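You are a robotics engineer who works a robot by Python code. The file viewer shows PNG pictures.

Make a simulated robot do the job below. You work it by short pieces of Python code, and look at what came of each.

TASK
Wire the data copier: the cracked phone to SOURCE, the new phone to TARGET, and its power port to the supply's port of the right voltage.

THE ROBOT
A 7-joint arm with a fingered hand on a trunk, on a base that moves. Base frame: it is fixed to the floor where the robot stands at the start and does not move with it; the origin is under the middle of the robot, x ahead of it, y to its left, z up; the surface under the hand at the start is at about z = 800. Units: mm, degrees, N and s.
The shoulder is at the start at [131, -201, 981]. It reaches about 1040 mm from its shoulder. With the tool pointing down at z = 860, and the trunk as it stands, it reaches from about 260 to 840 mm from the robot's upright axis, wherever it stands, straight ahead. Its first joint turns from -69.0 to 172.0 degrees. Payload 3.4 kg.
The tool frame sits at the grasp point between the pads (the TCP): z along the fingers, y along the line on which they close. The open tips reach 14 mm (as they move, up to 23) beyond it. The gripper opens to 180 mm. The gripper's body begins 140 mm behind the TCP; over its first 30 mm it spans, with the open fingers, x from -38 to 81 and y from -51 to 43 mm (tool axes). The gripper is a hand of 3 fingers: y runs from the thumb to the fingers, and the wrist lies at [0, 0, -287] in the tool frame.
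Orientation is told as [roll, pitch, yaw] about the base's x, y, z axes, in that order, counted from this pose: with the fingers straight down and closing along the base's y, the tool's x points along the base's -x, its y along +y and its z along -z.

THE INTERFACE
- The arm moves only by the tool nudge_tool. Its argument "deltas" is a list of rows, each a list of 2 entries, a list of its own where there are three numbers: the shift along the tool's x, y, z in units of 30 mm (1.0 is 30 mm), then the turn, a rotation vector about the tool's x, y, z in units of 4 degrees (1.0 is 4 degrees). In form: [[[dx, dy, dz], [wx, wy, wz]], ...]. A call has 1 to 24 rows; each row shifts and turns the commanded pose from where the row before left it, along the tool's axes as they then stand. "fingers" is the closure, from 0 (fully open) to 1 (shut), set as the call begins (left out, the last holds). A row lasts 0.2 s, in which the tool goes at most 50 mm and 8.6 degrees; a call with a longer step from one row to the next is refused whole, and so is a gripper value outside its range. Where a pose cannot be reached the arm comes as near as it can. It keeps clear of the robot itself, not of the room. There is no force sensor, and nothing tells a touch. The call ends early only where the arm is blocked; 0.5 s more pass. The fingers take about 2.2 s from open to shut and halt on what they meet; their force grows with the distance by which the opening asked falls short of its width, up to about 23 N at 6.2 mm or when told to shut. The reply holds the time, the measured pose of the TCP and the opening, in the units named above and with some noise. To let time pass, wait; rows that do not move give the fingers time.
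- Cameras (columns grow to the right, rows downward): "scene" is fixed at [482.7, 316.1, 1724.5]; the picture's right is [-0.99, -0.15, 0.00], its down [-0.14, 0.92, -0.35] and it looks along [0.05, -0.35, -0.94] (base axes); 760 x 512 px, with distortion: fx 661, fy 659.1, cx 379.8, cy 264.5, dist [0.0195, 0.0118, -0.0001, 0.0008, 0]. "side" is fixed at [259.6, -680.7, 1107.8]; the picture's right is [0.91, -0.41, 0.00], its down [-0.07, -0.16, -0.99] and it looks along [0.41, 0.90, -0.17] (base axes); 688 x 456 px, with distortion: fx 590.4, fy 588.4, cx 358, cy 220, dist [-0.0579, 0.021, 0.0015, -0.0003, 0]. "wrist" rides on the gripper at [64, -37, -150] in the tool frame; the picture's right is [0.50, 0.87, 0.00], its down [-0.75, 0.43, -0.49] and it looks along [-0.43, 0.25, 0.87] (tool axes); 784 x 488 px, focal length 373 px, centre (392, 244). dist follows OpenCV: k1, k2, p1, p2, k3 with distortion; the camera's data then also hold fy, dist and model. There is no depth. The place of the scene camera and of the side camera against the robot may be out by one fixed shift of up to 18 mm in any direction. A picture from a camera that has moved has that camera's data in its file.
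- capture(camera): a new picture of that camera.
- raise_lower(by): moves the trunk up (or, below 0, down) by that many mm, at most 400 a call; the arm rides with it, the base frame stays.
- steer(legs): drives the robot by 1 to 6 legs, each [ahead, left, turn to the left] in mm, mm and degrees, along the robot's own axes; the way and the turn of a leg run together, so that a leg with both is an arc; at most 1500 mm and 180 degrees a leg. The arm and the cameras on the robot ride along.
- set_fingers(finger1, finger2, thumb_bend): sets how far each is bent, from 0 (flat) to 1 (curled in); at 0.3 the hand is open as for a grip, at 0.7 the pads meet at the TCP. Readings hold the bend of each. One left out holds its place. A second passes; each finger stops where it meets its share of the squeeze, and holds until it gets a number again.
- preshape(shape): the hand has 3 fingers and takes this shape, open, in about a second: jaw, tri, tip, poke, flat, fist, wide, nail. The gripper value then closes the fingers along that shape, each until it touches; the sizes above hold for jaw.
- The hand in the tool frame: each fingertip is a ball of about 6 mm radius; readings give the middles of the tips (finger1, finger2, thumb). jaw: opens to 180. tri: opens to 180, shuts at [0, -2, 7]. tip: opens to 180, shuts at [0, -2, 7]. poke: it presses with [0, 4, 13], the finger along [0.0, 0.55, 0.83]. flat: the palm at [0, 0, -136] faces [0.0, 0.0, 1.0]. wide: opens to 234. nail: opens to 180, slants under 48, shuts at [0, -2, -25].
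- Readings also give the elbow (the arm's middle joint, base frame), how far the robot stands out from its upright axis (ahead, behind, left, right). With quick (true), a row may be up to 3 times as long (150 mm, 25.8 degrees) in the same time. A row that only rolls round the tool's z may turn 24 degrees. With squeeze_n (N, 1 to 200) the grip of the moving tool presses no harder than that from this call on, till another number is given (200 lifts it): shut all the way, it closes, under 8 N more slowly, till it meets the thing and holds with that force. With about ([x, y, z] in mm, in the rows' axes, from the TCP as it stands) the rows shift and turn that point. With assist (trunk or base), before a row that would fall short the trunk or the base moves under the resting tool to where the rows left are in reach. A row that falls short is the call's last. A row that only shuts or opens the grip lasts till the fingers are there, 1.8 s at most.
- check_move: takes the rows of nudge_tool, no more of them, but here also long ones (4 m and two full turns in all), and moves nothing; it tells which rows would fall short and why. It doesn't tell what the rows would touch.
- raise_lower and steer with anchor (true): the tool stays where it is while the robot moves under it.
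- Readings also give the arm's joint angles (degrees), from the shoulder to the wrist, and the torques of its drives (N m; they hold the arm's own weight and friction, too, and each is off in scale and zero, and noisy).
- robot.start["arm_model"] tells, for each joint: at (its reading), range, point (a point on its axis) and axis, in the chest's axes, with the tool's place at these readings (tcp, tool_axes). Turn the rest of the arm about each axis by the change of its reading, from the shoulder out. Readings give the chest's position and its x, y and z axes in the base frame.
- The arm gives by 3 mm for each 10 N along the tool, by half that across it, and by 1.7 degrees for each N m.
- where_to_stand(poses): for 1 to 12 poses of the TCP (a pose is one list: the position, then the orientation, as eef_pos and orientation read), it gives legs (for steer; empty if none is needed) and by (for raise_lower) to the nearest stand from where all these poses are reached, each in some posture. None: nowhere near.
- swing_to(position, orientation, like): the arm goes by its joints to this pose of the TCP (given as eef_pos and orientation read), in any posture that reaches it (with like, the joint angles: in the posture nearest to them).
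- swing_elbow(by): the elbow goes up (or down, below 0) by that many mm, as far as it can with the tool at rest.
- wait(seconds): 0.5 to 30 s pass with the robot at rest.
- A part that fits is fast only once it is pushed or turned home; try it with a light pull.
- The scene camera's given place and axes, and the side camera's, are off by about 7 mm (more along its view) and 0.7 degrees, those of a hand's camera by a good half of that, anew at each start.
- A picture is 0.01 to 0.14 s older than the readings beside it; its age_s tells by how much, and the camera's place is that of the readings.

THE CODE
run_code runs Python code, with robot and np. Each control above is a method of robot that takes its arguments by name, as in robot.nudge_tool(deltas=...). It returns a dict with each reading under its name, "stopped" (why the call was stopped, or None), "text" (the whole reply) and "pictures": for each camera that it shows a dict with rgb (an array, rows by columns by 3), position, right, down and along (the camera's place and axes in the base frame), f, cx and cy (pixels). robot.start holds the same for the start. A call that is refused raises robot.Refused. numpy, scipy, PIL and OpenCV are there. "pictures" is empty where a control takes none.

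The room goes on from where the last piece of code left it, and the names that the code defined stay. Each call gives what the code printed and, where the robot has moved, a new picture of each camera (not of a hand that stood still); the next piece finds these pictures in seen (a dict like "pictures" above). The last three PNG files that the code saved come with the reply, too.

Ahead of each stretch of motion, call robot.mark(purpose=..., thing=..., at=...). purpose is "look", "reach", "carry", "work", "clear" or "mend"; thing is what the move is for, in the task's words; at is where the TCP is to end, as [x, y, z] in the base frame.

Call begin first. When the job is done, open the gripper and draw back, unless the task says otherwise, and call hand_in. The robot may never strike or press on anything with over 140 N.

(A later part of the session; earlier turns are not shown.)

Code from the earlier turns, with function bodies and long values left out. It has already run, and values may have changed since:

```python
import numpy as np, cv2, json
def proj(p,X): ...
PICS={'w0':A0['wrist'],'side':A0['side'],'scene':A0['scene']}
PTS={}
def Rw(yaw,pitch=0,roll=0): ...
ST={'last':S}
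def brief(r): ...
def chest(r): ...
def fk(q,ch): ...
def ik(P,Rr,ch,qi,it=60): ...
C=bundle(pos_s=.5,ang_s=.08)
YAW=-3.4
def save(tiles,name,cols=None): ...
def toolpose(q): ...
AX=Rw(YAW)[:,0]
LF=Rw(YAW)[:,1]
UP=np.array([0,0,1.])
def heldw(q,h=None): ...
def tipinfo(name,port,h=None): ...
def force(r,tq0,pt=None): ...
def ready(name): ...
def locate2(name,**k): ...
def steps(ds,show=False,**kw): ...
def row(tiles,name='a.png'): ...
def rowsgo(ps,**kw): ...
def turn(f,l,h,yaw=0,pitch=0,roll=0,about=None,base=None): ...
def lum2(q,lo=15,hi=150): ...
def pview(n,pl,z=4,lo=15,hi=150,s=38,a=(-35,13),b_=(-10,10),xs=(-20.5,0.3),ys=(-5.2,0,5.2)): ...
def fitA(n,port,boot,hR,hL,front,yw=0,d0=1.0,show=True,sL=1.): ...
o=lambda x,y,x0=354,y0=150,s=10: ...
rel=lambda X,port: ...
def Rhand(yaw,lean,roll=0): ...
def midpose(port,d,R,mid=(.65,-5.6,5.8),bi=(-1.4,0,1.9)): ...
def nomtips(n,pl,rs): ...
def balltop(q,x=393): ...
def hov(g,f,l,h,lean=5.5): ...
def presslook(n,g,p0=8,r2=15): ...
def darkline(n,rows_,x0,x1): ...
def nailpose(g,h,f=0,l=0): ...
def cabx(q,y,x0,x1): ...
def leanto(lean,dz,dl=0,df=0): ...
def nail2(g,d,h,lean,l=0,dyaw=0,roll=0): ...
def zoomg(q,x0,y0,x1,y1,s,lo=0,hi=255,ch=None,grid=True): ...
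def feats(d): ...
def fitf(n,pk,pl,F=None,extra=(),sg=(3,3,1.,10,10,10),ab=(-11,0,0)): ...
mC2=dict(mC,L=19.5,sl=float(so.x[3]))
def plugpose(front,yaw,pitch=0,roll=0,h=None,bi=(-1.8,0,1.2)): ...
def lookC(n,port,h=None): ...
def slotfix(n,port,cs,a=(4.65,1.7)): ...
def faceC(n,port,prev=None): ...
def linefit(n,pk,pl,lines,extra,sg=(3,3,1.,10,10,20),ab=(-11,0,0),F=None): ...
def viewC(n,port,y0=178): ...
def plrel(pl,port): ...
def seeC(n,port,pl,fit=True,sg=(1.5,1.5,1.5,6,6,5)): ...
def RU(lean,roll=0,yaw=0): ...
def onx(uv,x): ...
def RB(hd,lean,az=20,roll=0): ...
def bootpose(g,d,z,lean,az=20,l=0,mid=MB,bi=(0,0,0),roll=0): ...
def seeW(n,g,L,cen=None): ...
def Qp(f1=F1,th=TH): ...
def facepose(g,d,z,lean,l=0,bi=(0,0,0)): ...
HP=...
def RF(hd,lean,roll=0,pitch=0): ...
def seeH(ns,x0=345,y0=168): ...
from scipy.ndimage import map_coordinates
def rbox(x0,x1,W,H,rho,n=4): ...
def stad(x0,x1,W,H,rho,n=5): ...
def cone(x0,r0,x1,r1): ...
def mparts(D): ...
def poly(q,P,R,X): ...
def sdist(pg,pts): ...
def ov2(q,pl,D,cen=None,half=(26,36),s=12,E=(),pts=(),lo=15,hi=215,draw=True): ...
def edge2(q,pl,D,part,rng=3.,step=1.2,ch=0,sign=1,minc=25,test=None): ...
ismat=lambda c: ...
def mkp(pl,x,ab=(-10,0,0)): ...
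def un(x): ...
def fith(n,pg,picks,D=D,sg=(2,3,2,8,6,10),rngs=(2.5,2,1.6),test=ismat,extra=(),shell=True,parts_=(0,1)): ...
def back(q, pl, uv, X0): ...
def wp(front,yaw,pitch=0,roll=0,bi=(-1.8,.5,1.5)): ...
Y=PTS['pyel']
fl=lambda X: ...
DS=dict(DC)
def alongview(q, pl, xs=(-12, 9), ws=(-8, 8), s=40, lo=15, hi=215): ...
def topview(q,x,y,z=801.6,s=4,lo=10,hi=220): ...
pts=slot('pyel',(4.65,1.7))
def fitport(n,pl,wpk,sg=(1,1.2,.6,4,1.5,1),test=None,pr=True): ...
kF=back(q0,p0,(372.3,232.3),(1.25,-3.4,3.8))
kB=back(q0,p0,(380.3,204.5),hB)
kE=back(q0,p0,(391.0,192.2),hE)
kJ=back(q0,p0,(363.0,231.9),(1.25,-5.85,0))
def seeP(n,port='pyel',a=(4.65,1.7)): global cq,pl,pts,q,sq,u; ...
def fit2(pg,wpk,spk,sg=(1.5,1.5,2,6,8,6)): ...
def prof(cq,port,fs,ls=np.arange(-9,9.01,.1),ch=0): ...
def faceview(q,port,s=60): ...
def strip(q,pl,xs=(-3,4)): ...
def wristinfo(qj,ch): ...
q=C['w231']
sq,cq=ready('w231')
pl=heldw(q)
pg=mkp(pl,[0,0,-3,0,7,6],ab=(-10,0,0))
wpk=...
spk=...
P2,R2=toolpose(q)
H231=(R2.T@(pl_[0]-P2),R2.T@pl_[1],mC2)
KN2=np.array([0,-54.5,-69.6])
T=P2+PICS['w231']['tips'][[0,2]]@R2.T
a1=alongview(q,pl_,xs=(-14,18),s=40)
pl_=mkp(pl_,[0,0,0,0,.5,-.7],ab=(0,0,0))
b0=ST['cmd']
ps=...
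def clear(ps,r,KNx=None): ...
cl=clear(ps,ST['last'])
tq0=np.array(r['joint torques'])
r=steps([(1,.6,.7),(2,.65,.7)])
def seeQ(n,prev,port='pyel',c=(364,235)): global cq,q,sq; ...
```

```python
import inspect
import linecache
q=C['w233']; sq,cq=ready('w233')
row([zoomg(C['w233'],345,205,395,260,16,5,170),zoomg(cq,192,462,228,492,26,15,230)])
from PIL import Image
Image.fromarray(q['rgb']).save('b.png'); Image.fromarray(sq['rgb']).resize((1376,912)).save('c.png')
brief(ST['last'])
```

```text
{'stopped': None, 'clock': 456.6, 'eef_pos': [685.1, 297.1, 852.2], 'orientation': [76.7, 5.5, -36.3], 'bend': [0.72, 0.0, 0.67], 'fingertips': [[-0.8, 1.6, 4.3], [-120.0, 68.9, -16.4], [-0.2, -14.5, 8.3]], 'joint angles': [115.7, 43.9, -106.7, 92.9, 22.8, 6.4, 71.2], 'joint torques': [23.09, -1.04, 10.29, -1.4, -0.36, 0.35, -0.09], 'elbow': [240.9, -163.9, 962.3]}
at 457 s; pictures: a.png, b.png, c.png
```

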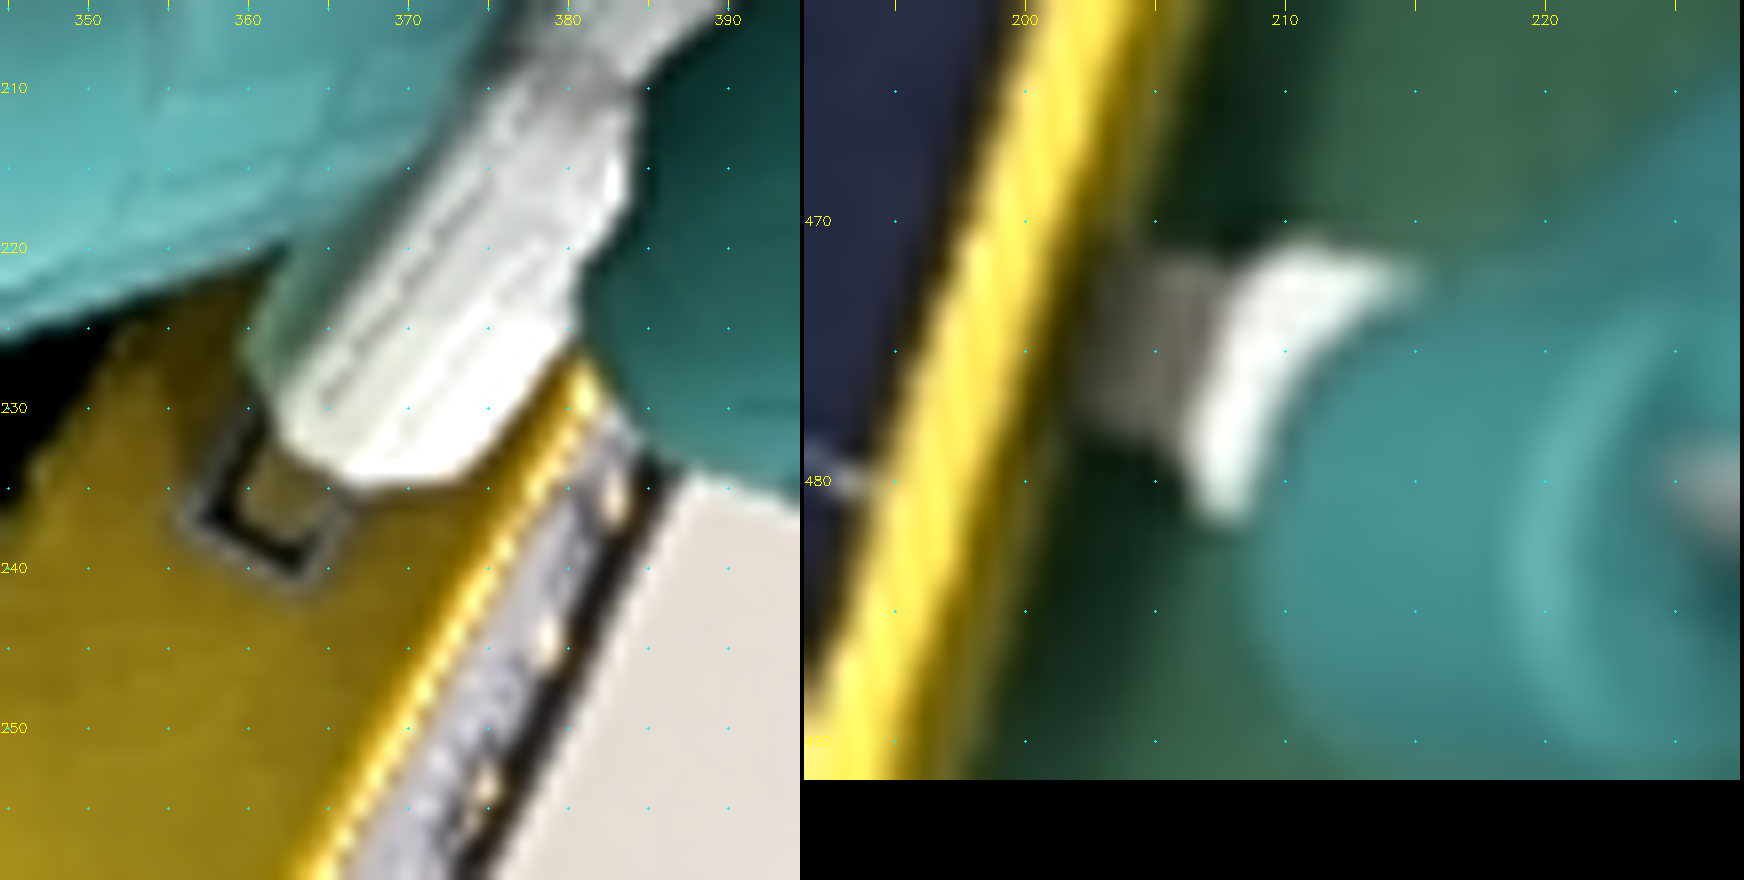

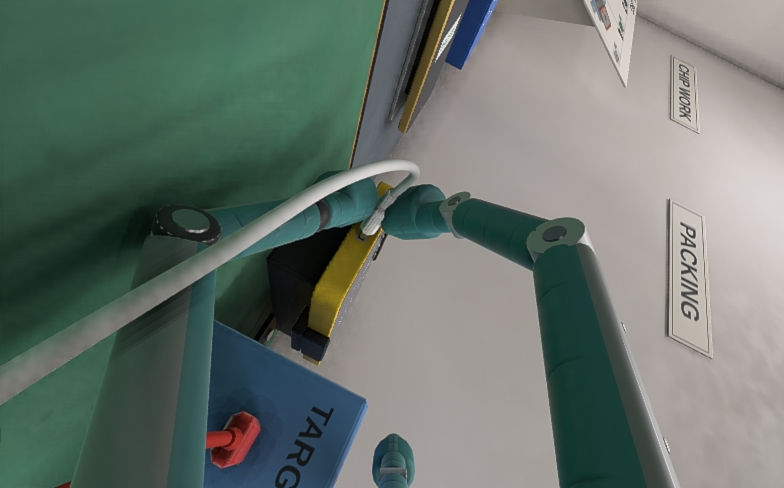

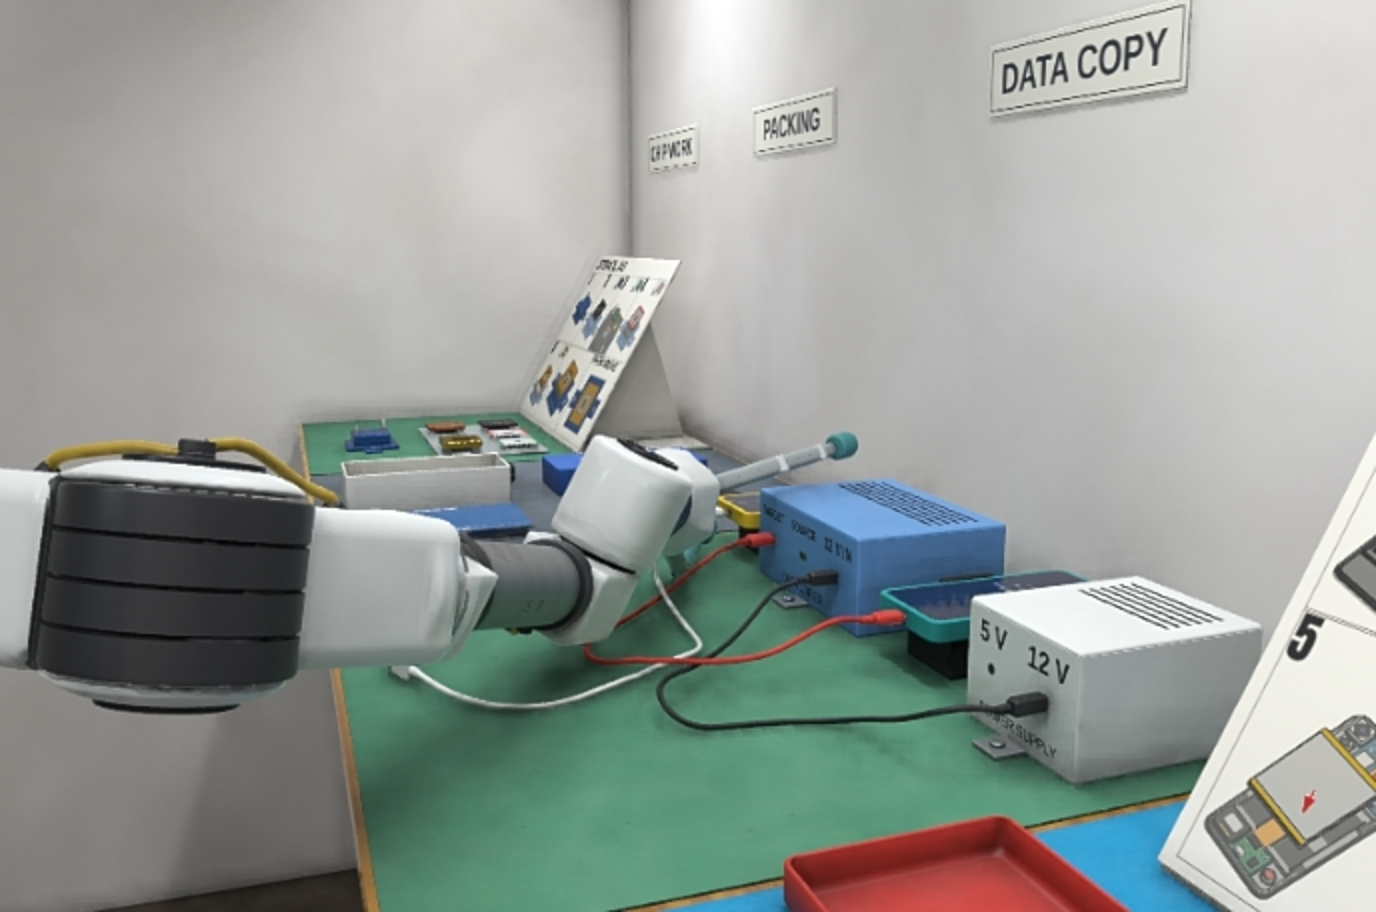

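```python
r=steps([(1.2,0,-.1),(2.4,0,-.2)]); brief(r); print('F',force(r,tq0))
seeQ('w234','w233'); prof(cq,'pyel',[(-3,.1),(-4,.2),(-5,.3),(-8,1)])
```

```text
{'stopped': None, 'clock': 457.4, 'eef_pos': [685.4, 297.8, 852.0], 'orientation': [76.4, 5.3, -36.6], 'bend': [0.72, 0.0, 0.67], 'fingertips': [[0.1, 1.4, 3.8], [-120.0, 68.9, -16.4], [-0.2, -14.5, 8.3]], 'joint angles': [115.8, 43.6, -106.7, 92.9, 22.7, 5.8, 71.3], 'joint torques': [24.02, -0.47, 9.9, -2.07, -0.25, 0.04, -0.05], 'elbow': [242.1, -156.5, 961.3]}
F [ 0.59 -0.59 -0.62]
w234 [('cAR', 0.98, [-0.8, 0.7])]
cost 1.3 n 1
w234 tool [685.66 298.93 851.62] minus cmd [-3.23  2.5   2.33] [ 0.23  0.21 -0.15]
f -3 edges -5.40 3.10 centre -1.15 width 8.50 peak 85.0
f -4 edges -5.30 3.20 centre -1.05 width 8.50 peak 96.0
f -5 edges -5.20 3.30 centre -0.95 width 8.50 peak 102.0
f -8 edges -6.10 5.40 centre -0.35 width 11.50 peak 227.0
at 457 s; pictures: scene, wrist, side, a.png, b.png, c.png
```

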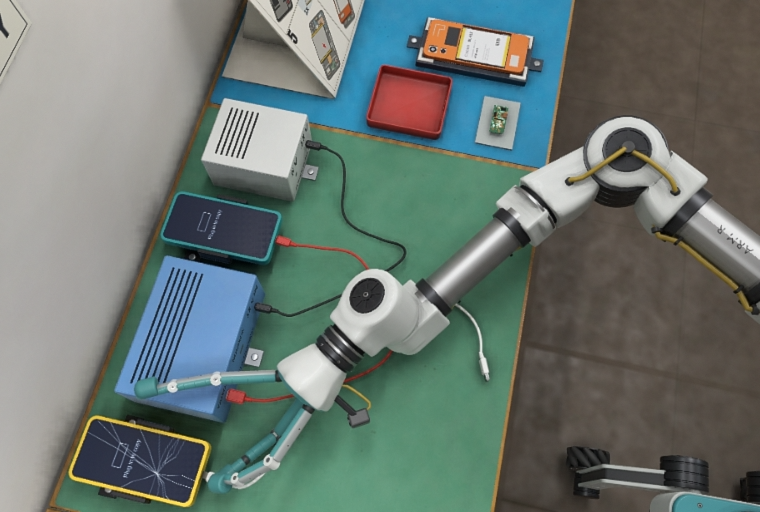

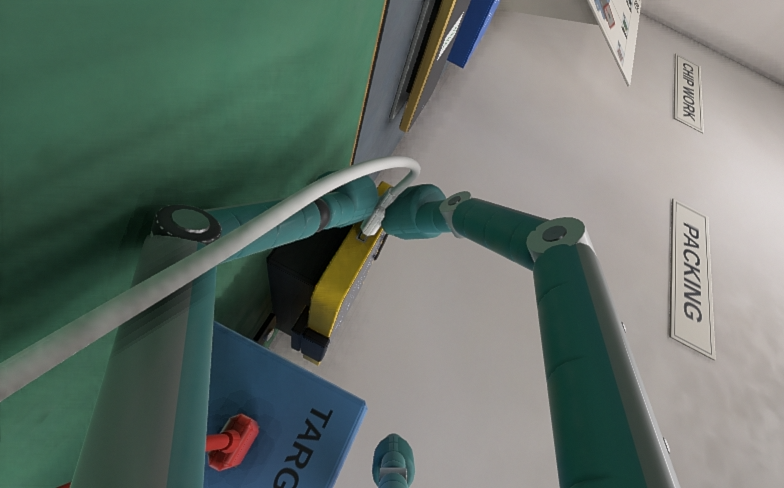

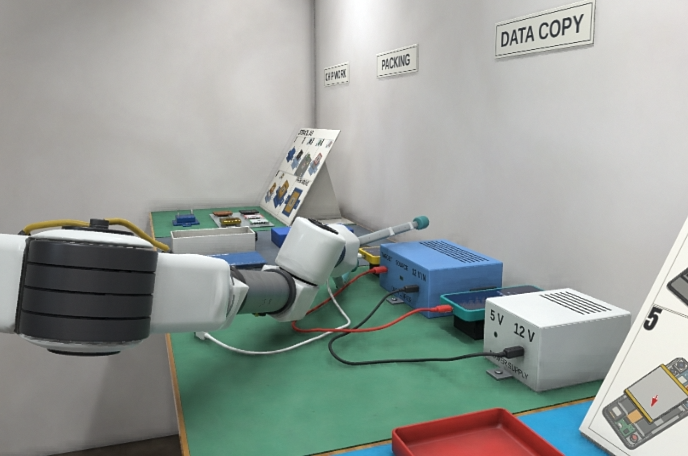

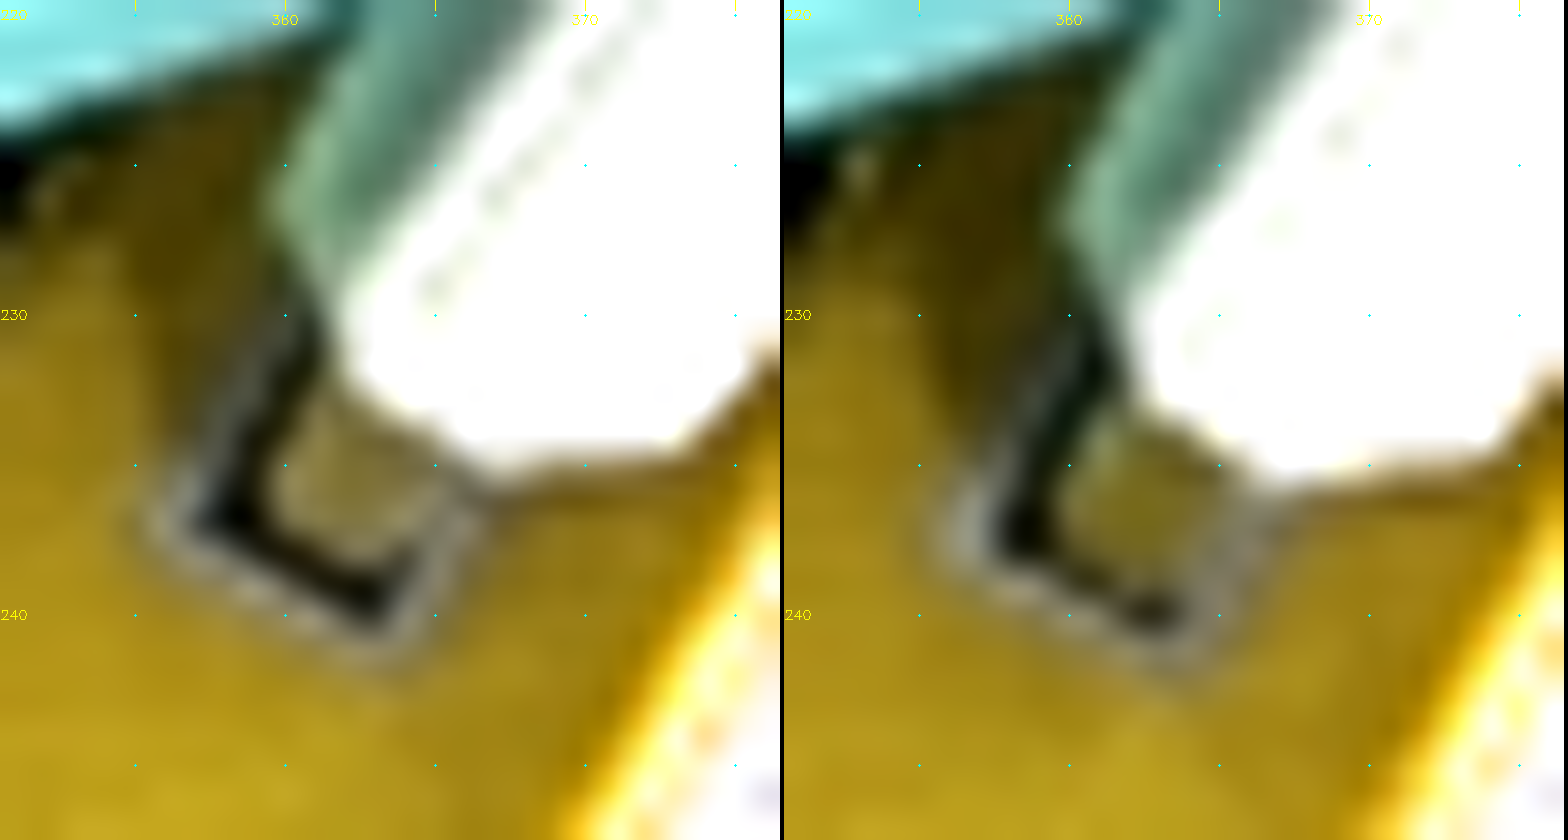

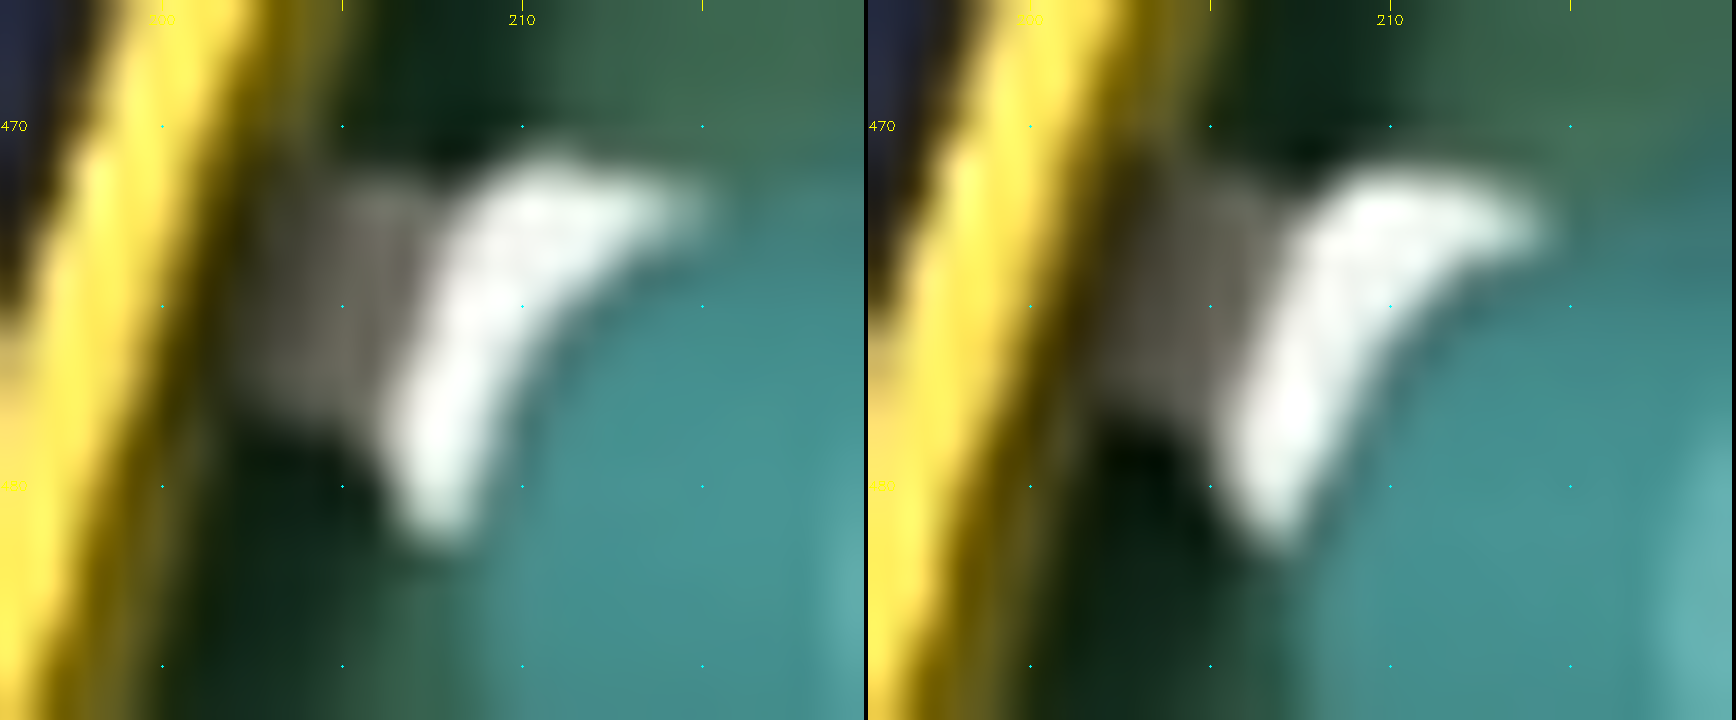

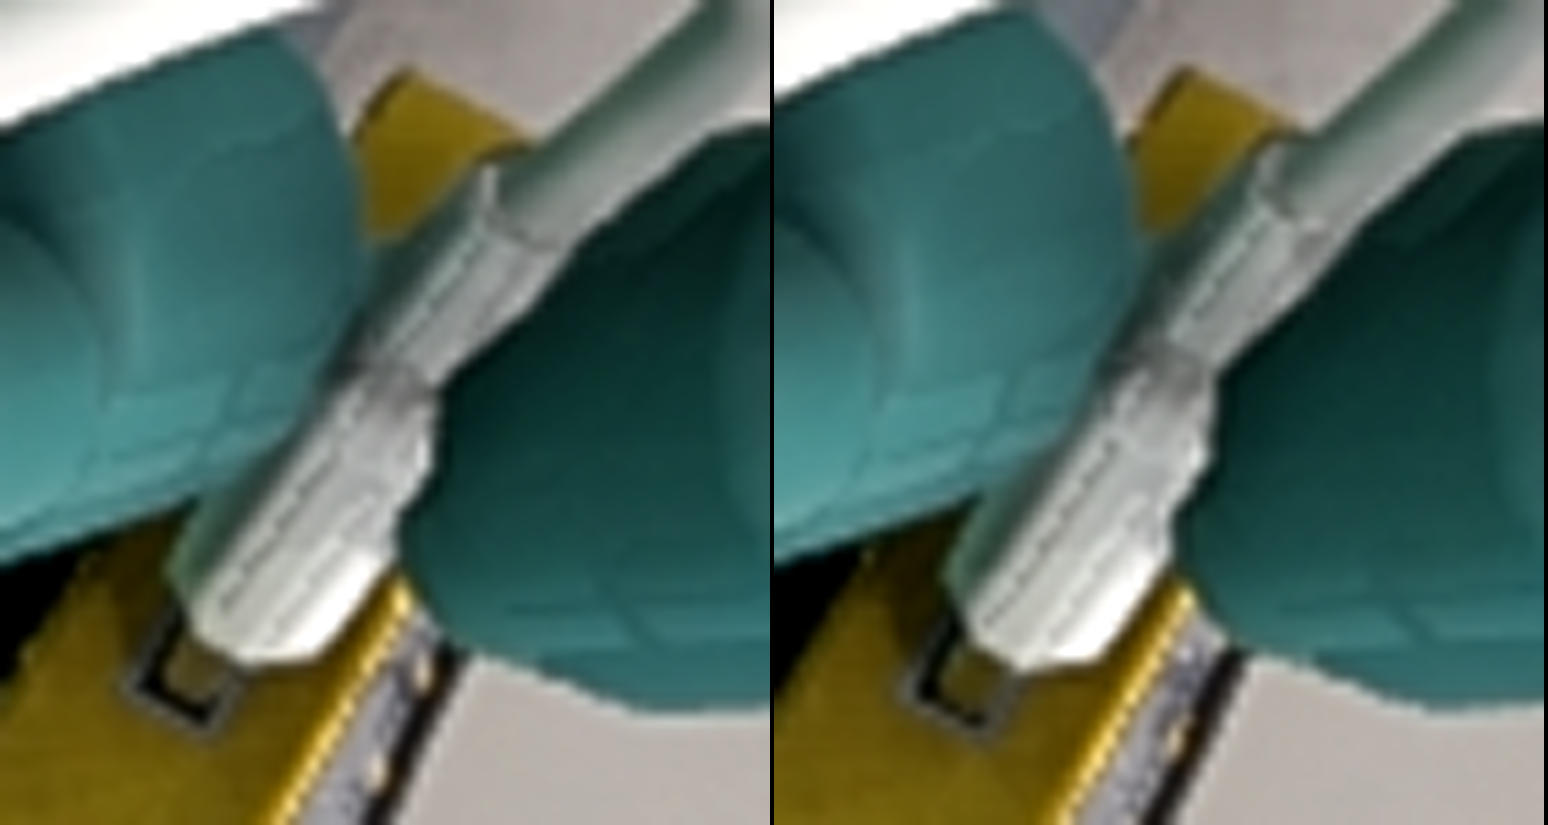

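```python
r=steps([(.8,0,-.3),(1.8,0,-.45)]); brief(r); print('F',force(r,tq0))
seeQ('w235','w234'); prof(cq,'pyel',[(-3,.1),(-4,.2),(-8,1)])
```

```text
{'stopped': None, 'clock': 458.2, 'eef_pos': [688.3, 297.2, 850.9], 'orientation': [76.5, 5.3, -36.6], 'bend': [0.72, 0.0, 0.67], 'fingertips': [[0.1, 1.4, 3.8], [-120.0, 68.9, -16.4], [-0.2, -14.5, 8.3]], 'joint angles': [116.0, 43.5, -107.0, 92.5, 22.8, 6.2, 71.3], 'joint torques': [24.52, 0.41, 9.94, -3.2, -0.05, -0.51, -0.03], 'elbow': [242.0, -155.8, 959.4]}
F [ 2.88 -0.93 -0.59]
w235 [('cAR', 0.99, [-1.4, -1.0])]
cost 3.4 n 1
w235 tool [687.68 298.07 851.51] minus cmd [-3.01  1.74  2.67] [ 0.26  0.09 -0.06]
f -3 edges -5.40 3.00 centre -1.20 width 8.40 peak 93.0
f -4 edges -5.30 3.20 centre -1.05 width 8.50 peak 101.0
f -8 edges -7.20 6.00 centre -0.60 width 13.20 peak 227.0
at 458 s; pictures: scene, wrist, side, a.png, b.png, c.png
```

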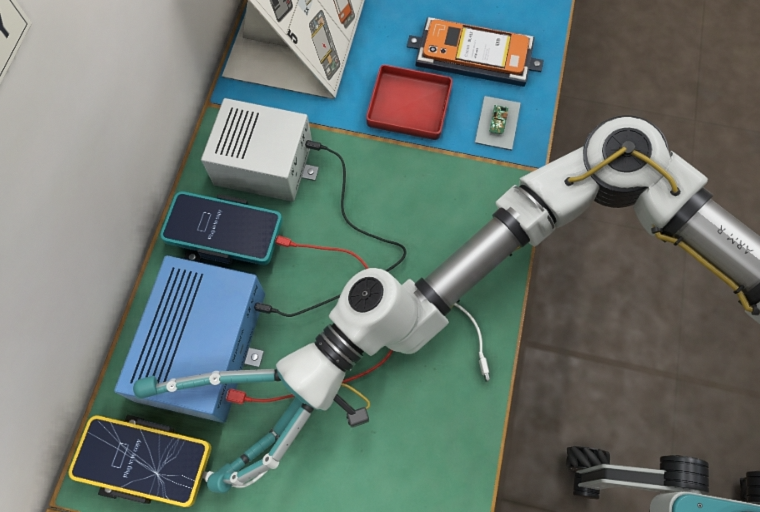

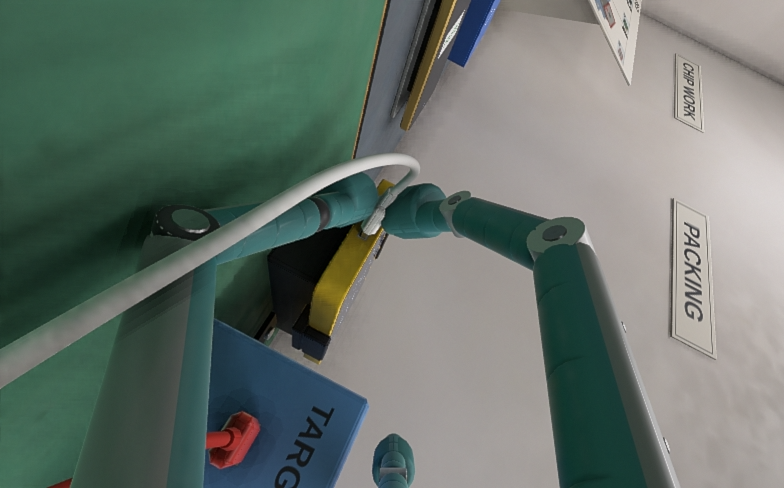

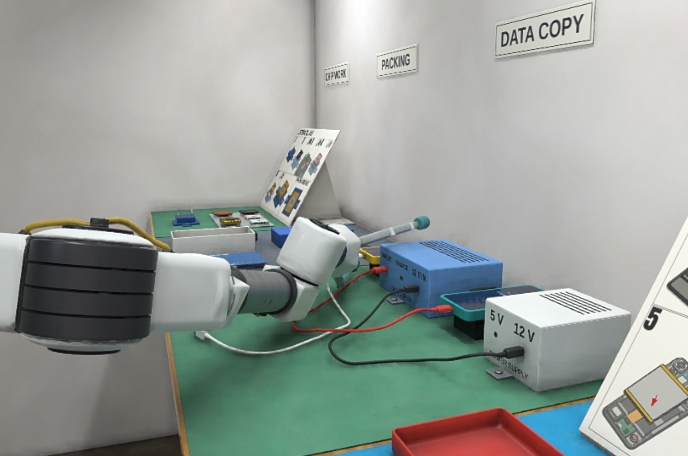

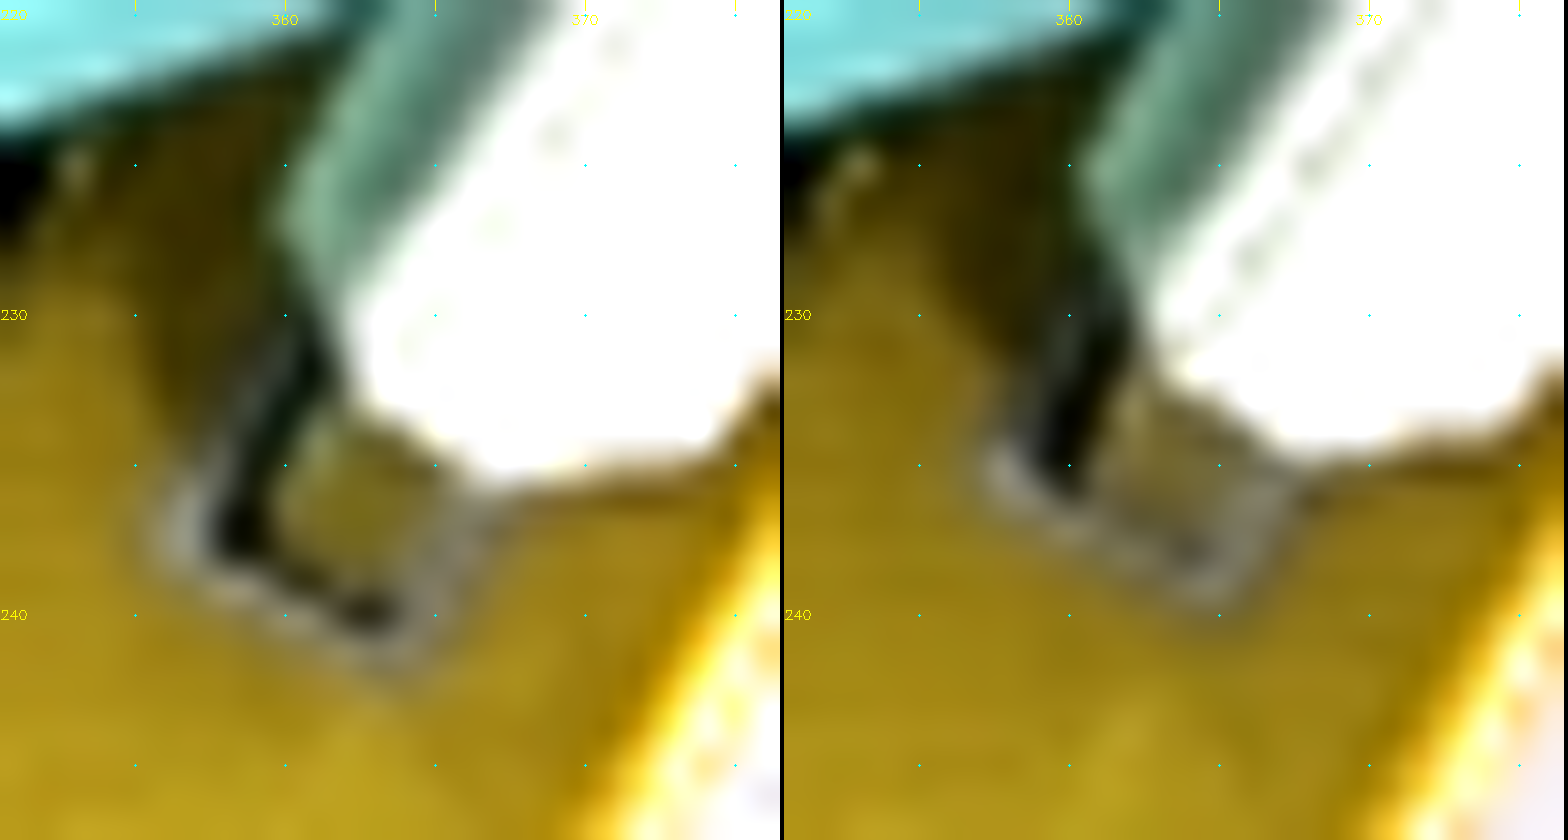

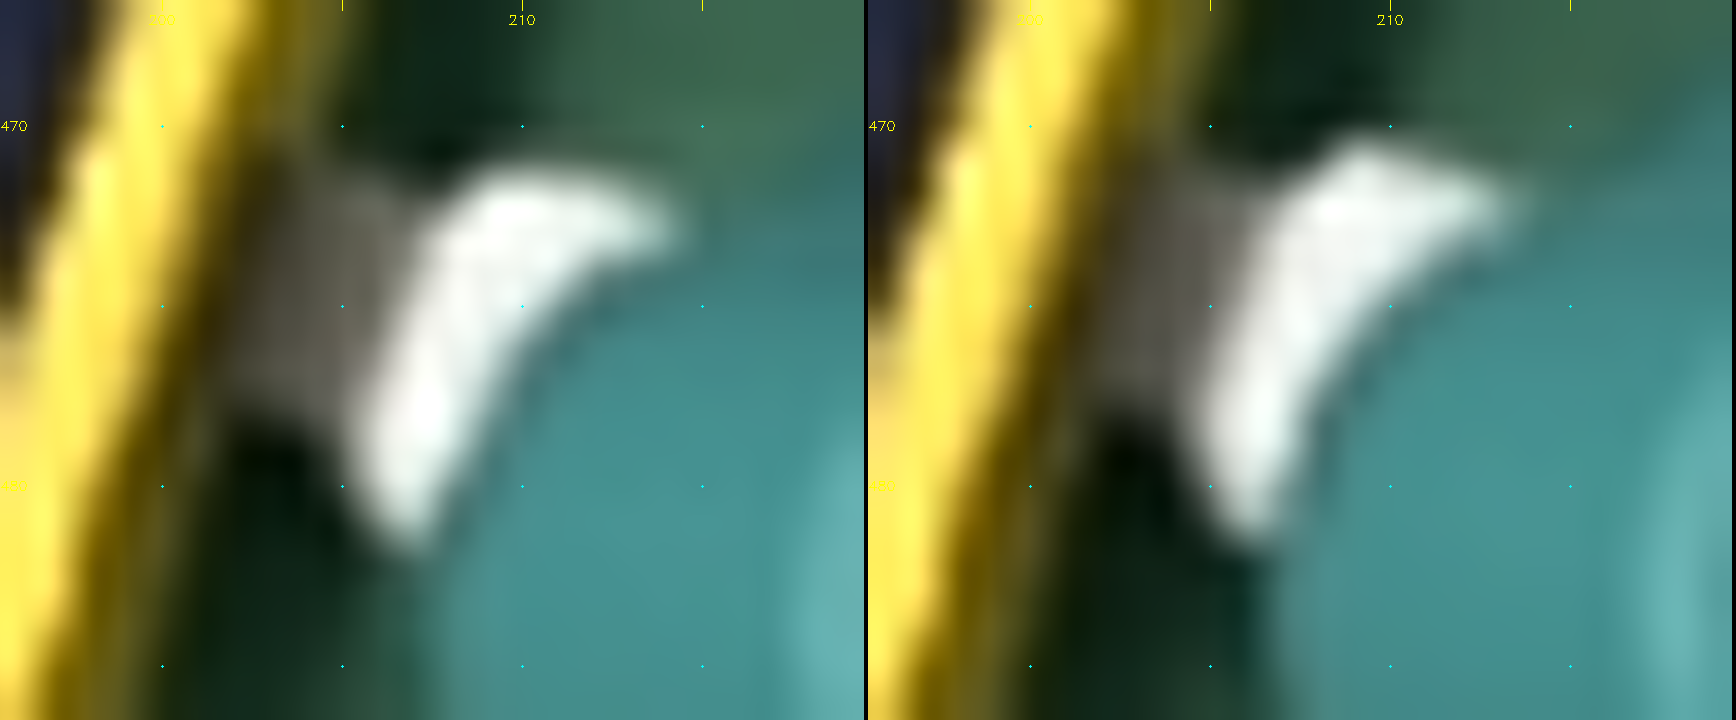

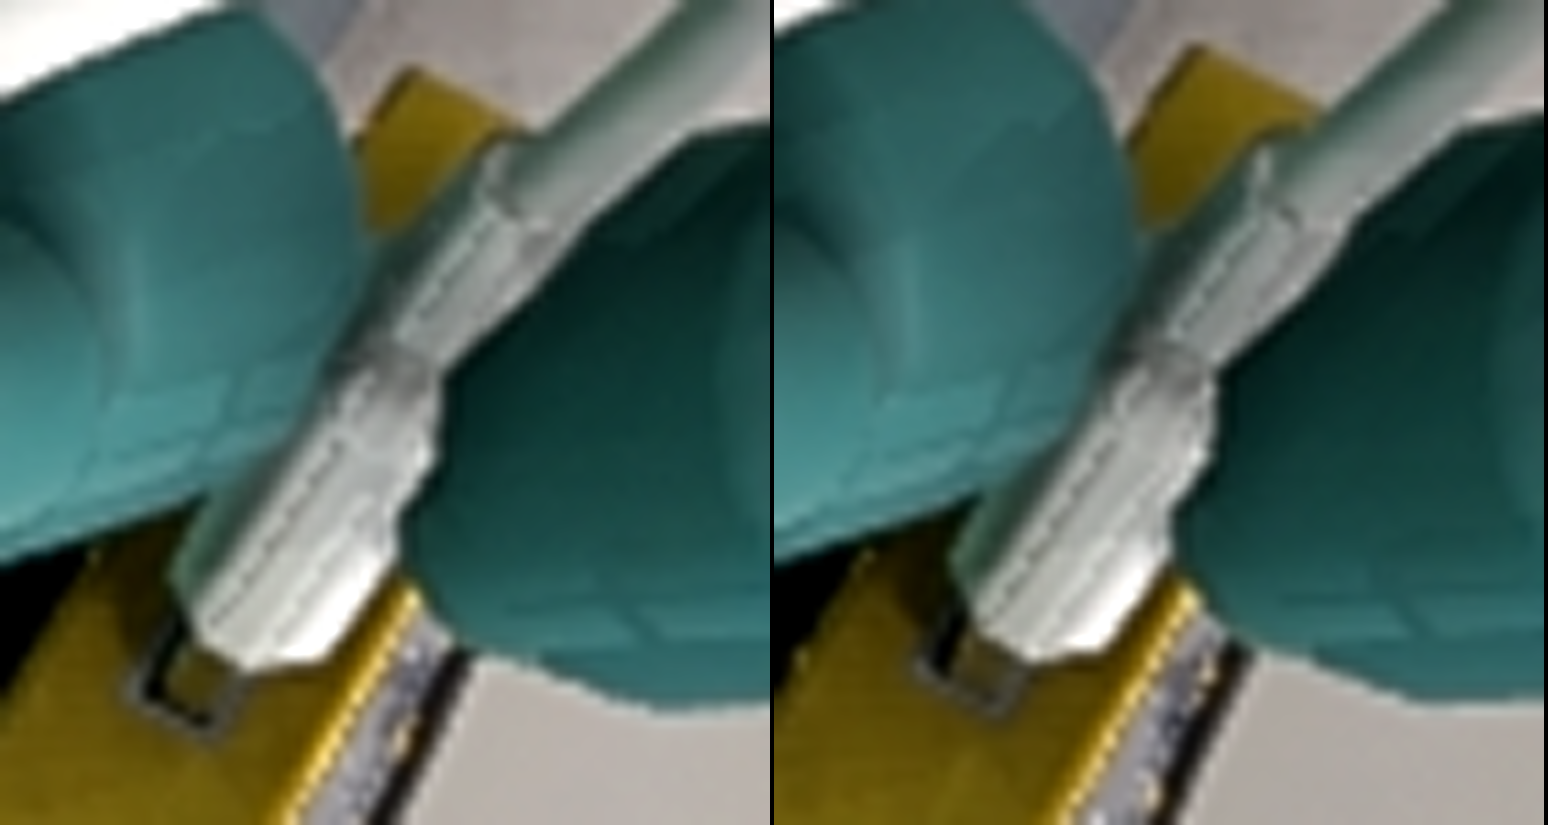

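```python
print(proj(cq,Y),proj(cq,Y-AX*6.55),proj(cq,Y+UP*7),proj(q,Y),q['position'],Rw(YAW).T@(Y-q['position']))
def faceview(q,port='pyel',s=60,L=(-8,4),H=(-4,4),f=0,lo=5,hi=130):
    ls=np.arange(L[1],L[0],-1/s); hs=np.arange(H[1],H[0],-1/s)
    P=PTS[port]+AX*f+ls[None,:,None]*LF+hs[:,None,None]*UP
    uv=proj(q,P.reshape(-1,3)); im=np.stack([map_coordinates(q['rgb'][...,c].astype(float),[uv[:,1],uv[:,0]],order=3) for c in range(3)],1).reshape(len(hs),len(ls),3)
    im=np.clip((im-lo)/(hi-lo)*255,0,255).astype(np.uint8).copy()
    for l in range(int(L[0]),int(L[1])+1):
        for h in range(int(H[0]),int(H[1])+1): cv2.circle(im,(int((L[1]-l)*s),int((H[1]-h)*s)),3 if l==0 or h==0 else 1,(0,255,255),-1)
    return im
row([faceview(C[n],s=52) for n in ('w233','w234','w235')])
row([faceview(C[n],s=52,L=(-8,8)) for n in ('w231','w232')],'b.png')
```

```text
[[201.34 474.94]] [[206.36 476.16]] [[199.95 474.61]] [[366.18 228.32]] [545.19 212.35 857.02] [159.31  98.38 -16.38]
at 458 s; pictures: a.png, b.png
```

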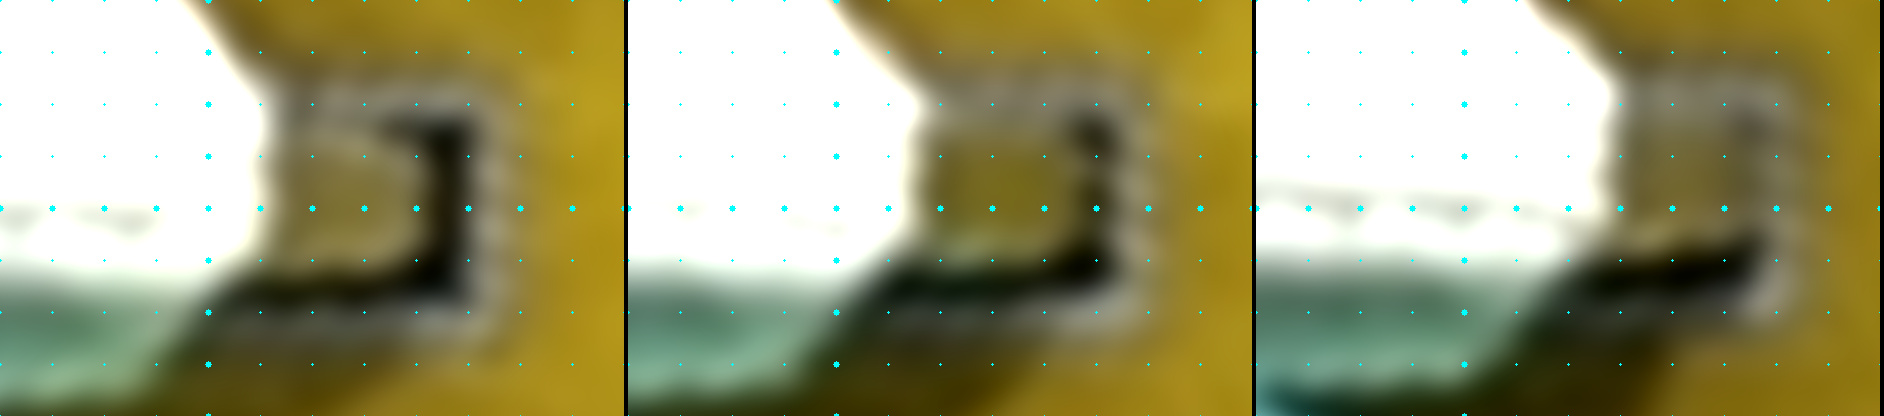

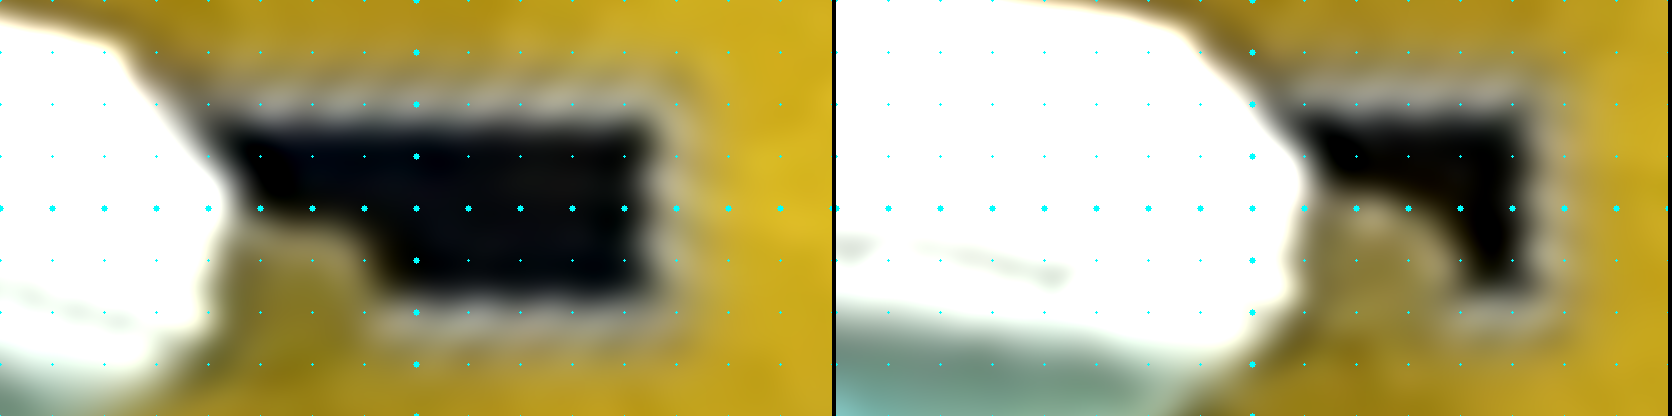

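```python
r=steps([(-1.2,.2,-.2),(-1.6,.7,-.7)]); brief(r); print('F',force(r,tq0))
def seeR(n,prev,port='pyel'):
    global q,sq,cq
    locate2(n); q=C[n]; sq,cq=ready(n); c0=ready(prev)[1]
    row([faceview(C[m],s=60,L=(-8,6),H=(-6,6),hi=170) for m in (prev,n)])
    row([zoomg(c_,196,467,220,487,36,15,230) for c_ in (c0,cq)],'b.png')
    row([zoomg(C[m],345,175,415,250,11,10,210,grid=False) for m in (prev,n)],'c.png')
seeR('w236','w235'); prof(cq,'pyel',[(-3,.1),(-4,.2),(-8,1)])
```

```text
{'stopped': None, 'clock': 458.6, 'eef_pos': [688.1, 297.0, 850.9], 'orientation': [76.5, 5.3, -36.6], 'bend': [0.72, 0.0, 0.67], 'fingertips': [[0.1, 1.4, 3.8], [-120.0, 68.9, -16.4], [-0.2, -14.5, 8.3]], 'joint angles': [116.0, 43.6, -107.0, 92.6, 22.8, 6.1, 71.4], 'joint torques': [23.28, 0.6, 9.89, -1.9, -0.37, -0.15, -0.1], 'elbow': [239.1, -155.6, 963.2]}
F [-0.02 -1.78 -1.11]
w236 [('cAR', 0.99, [-1.4, -0.7])]
cost 3.1 n 1
w236 tool [687.48 297.88 851.27] minus cmd [-1.65  0.76  3.13] [ 0.26  0.12 -0.1 ]
f -3 edges -5.80 3.10 centre -1.35 width 8.90 peak 94.0
f -4 edges -5.40 3.30 centre -1.05 width 8.70 peak 103.0
f -8 edges -7.20 5.90 centre -0.65 width 13.10 peak 226.0
at 459 s; pictures: scene, wrist, side, a.png, b.png, c.png
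```

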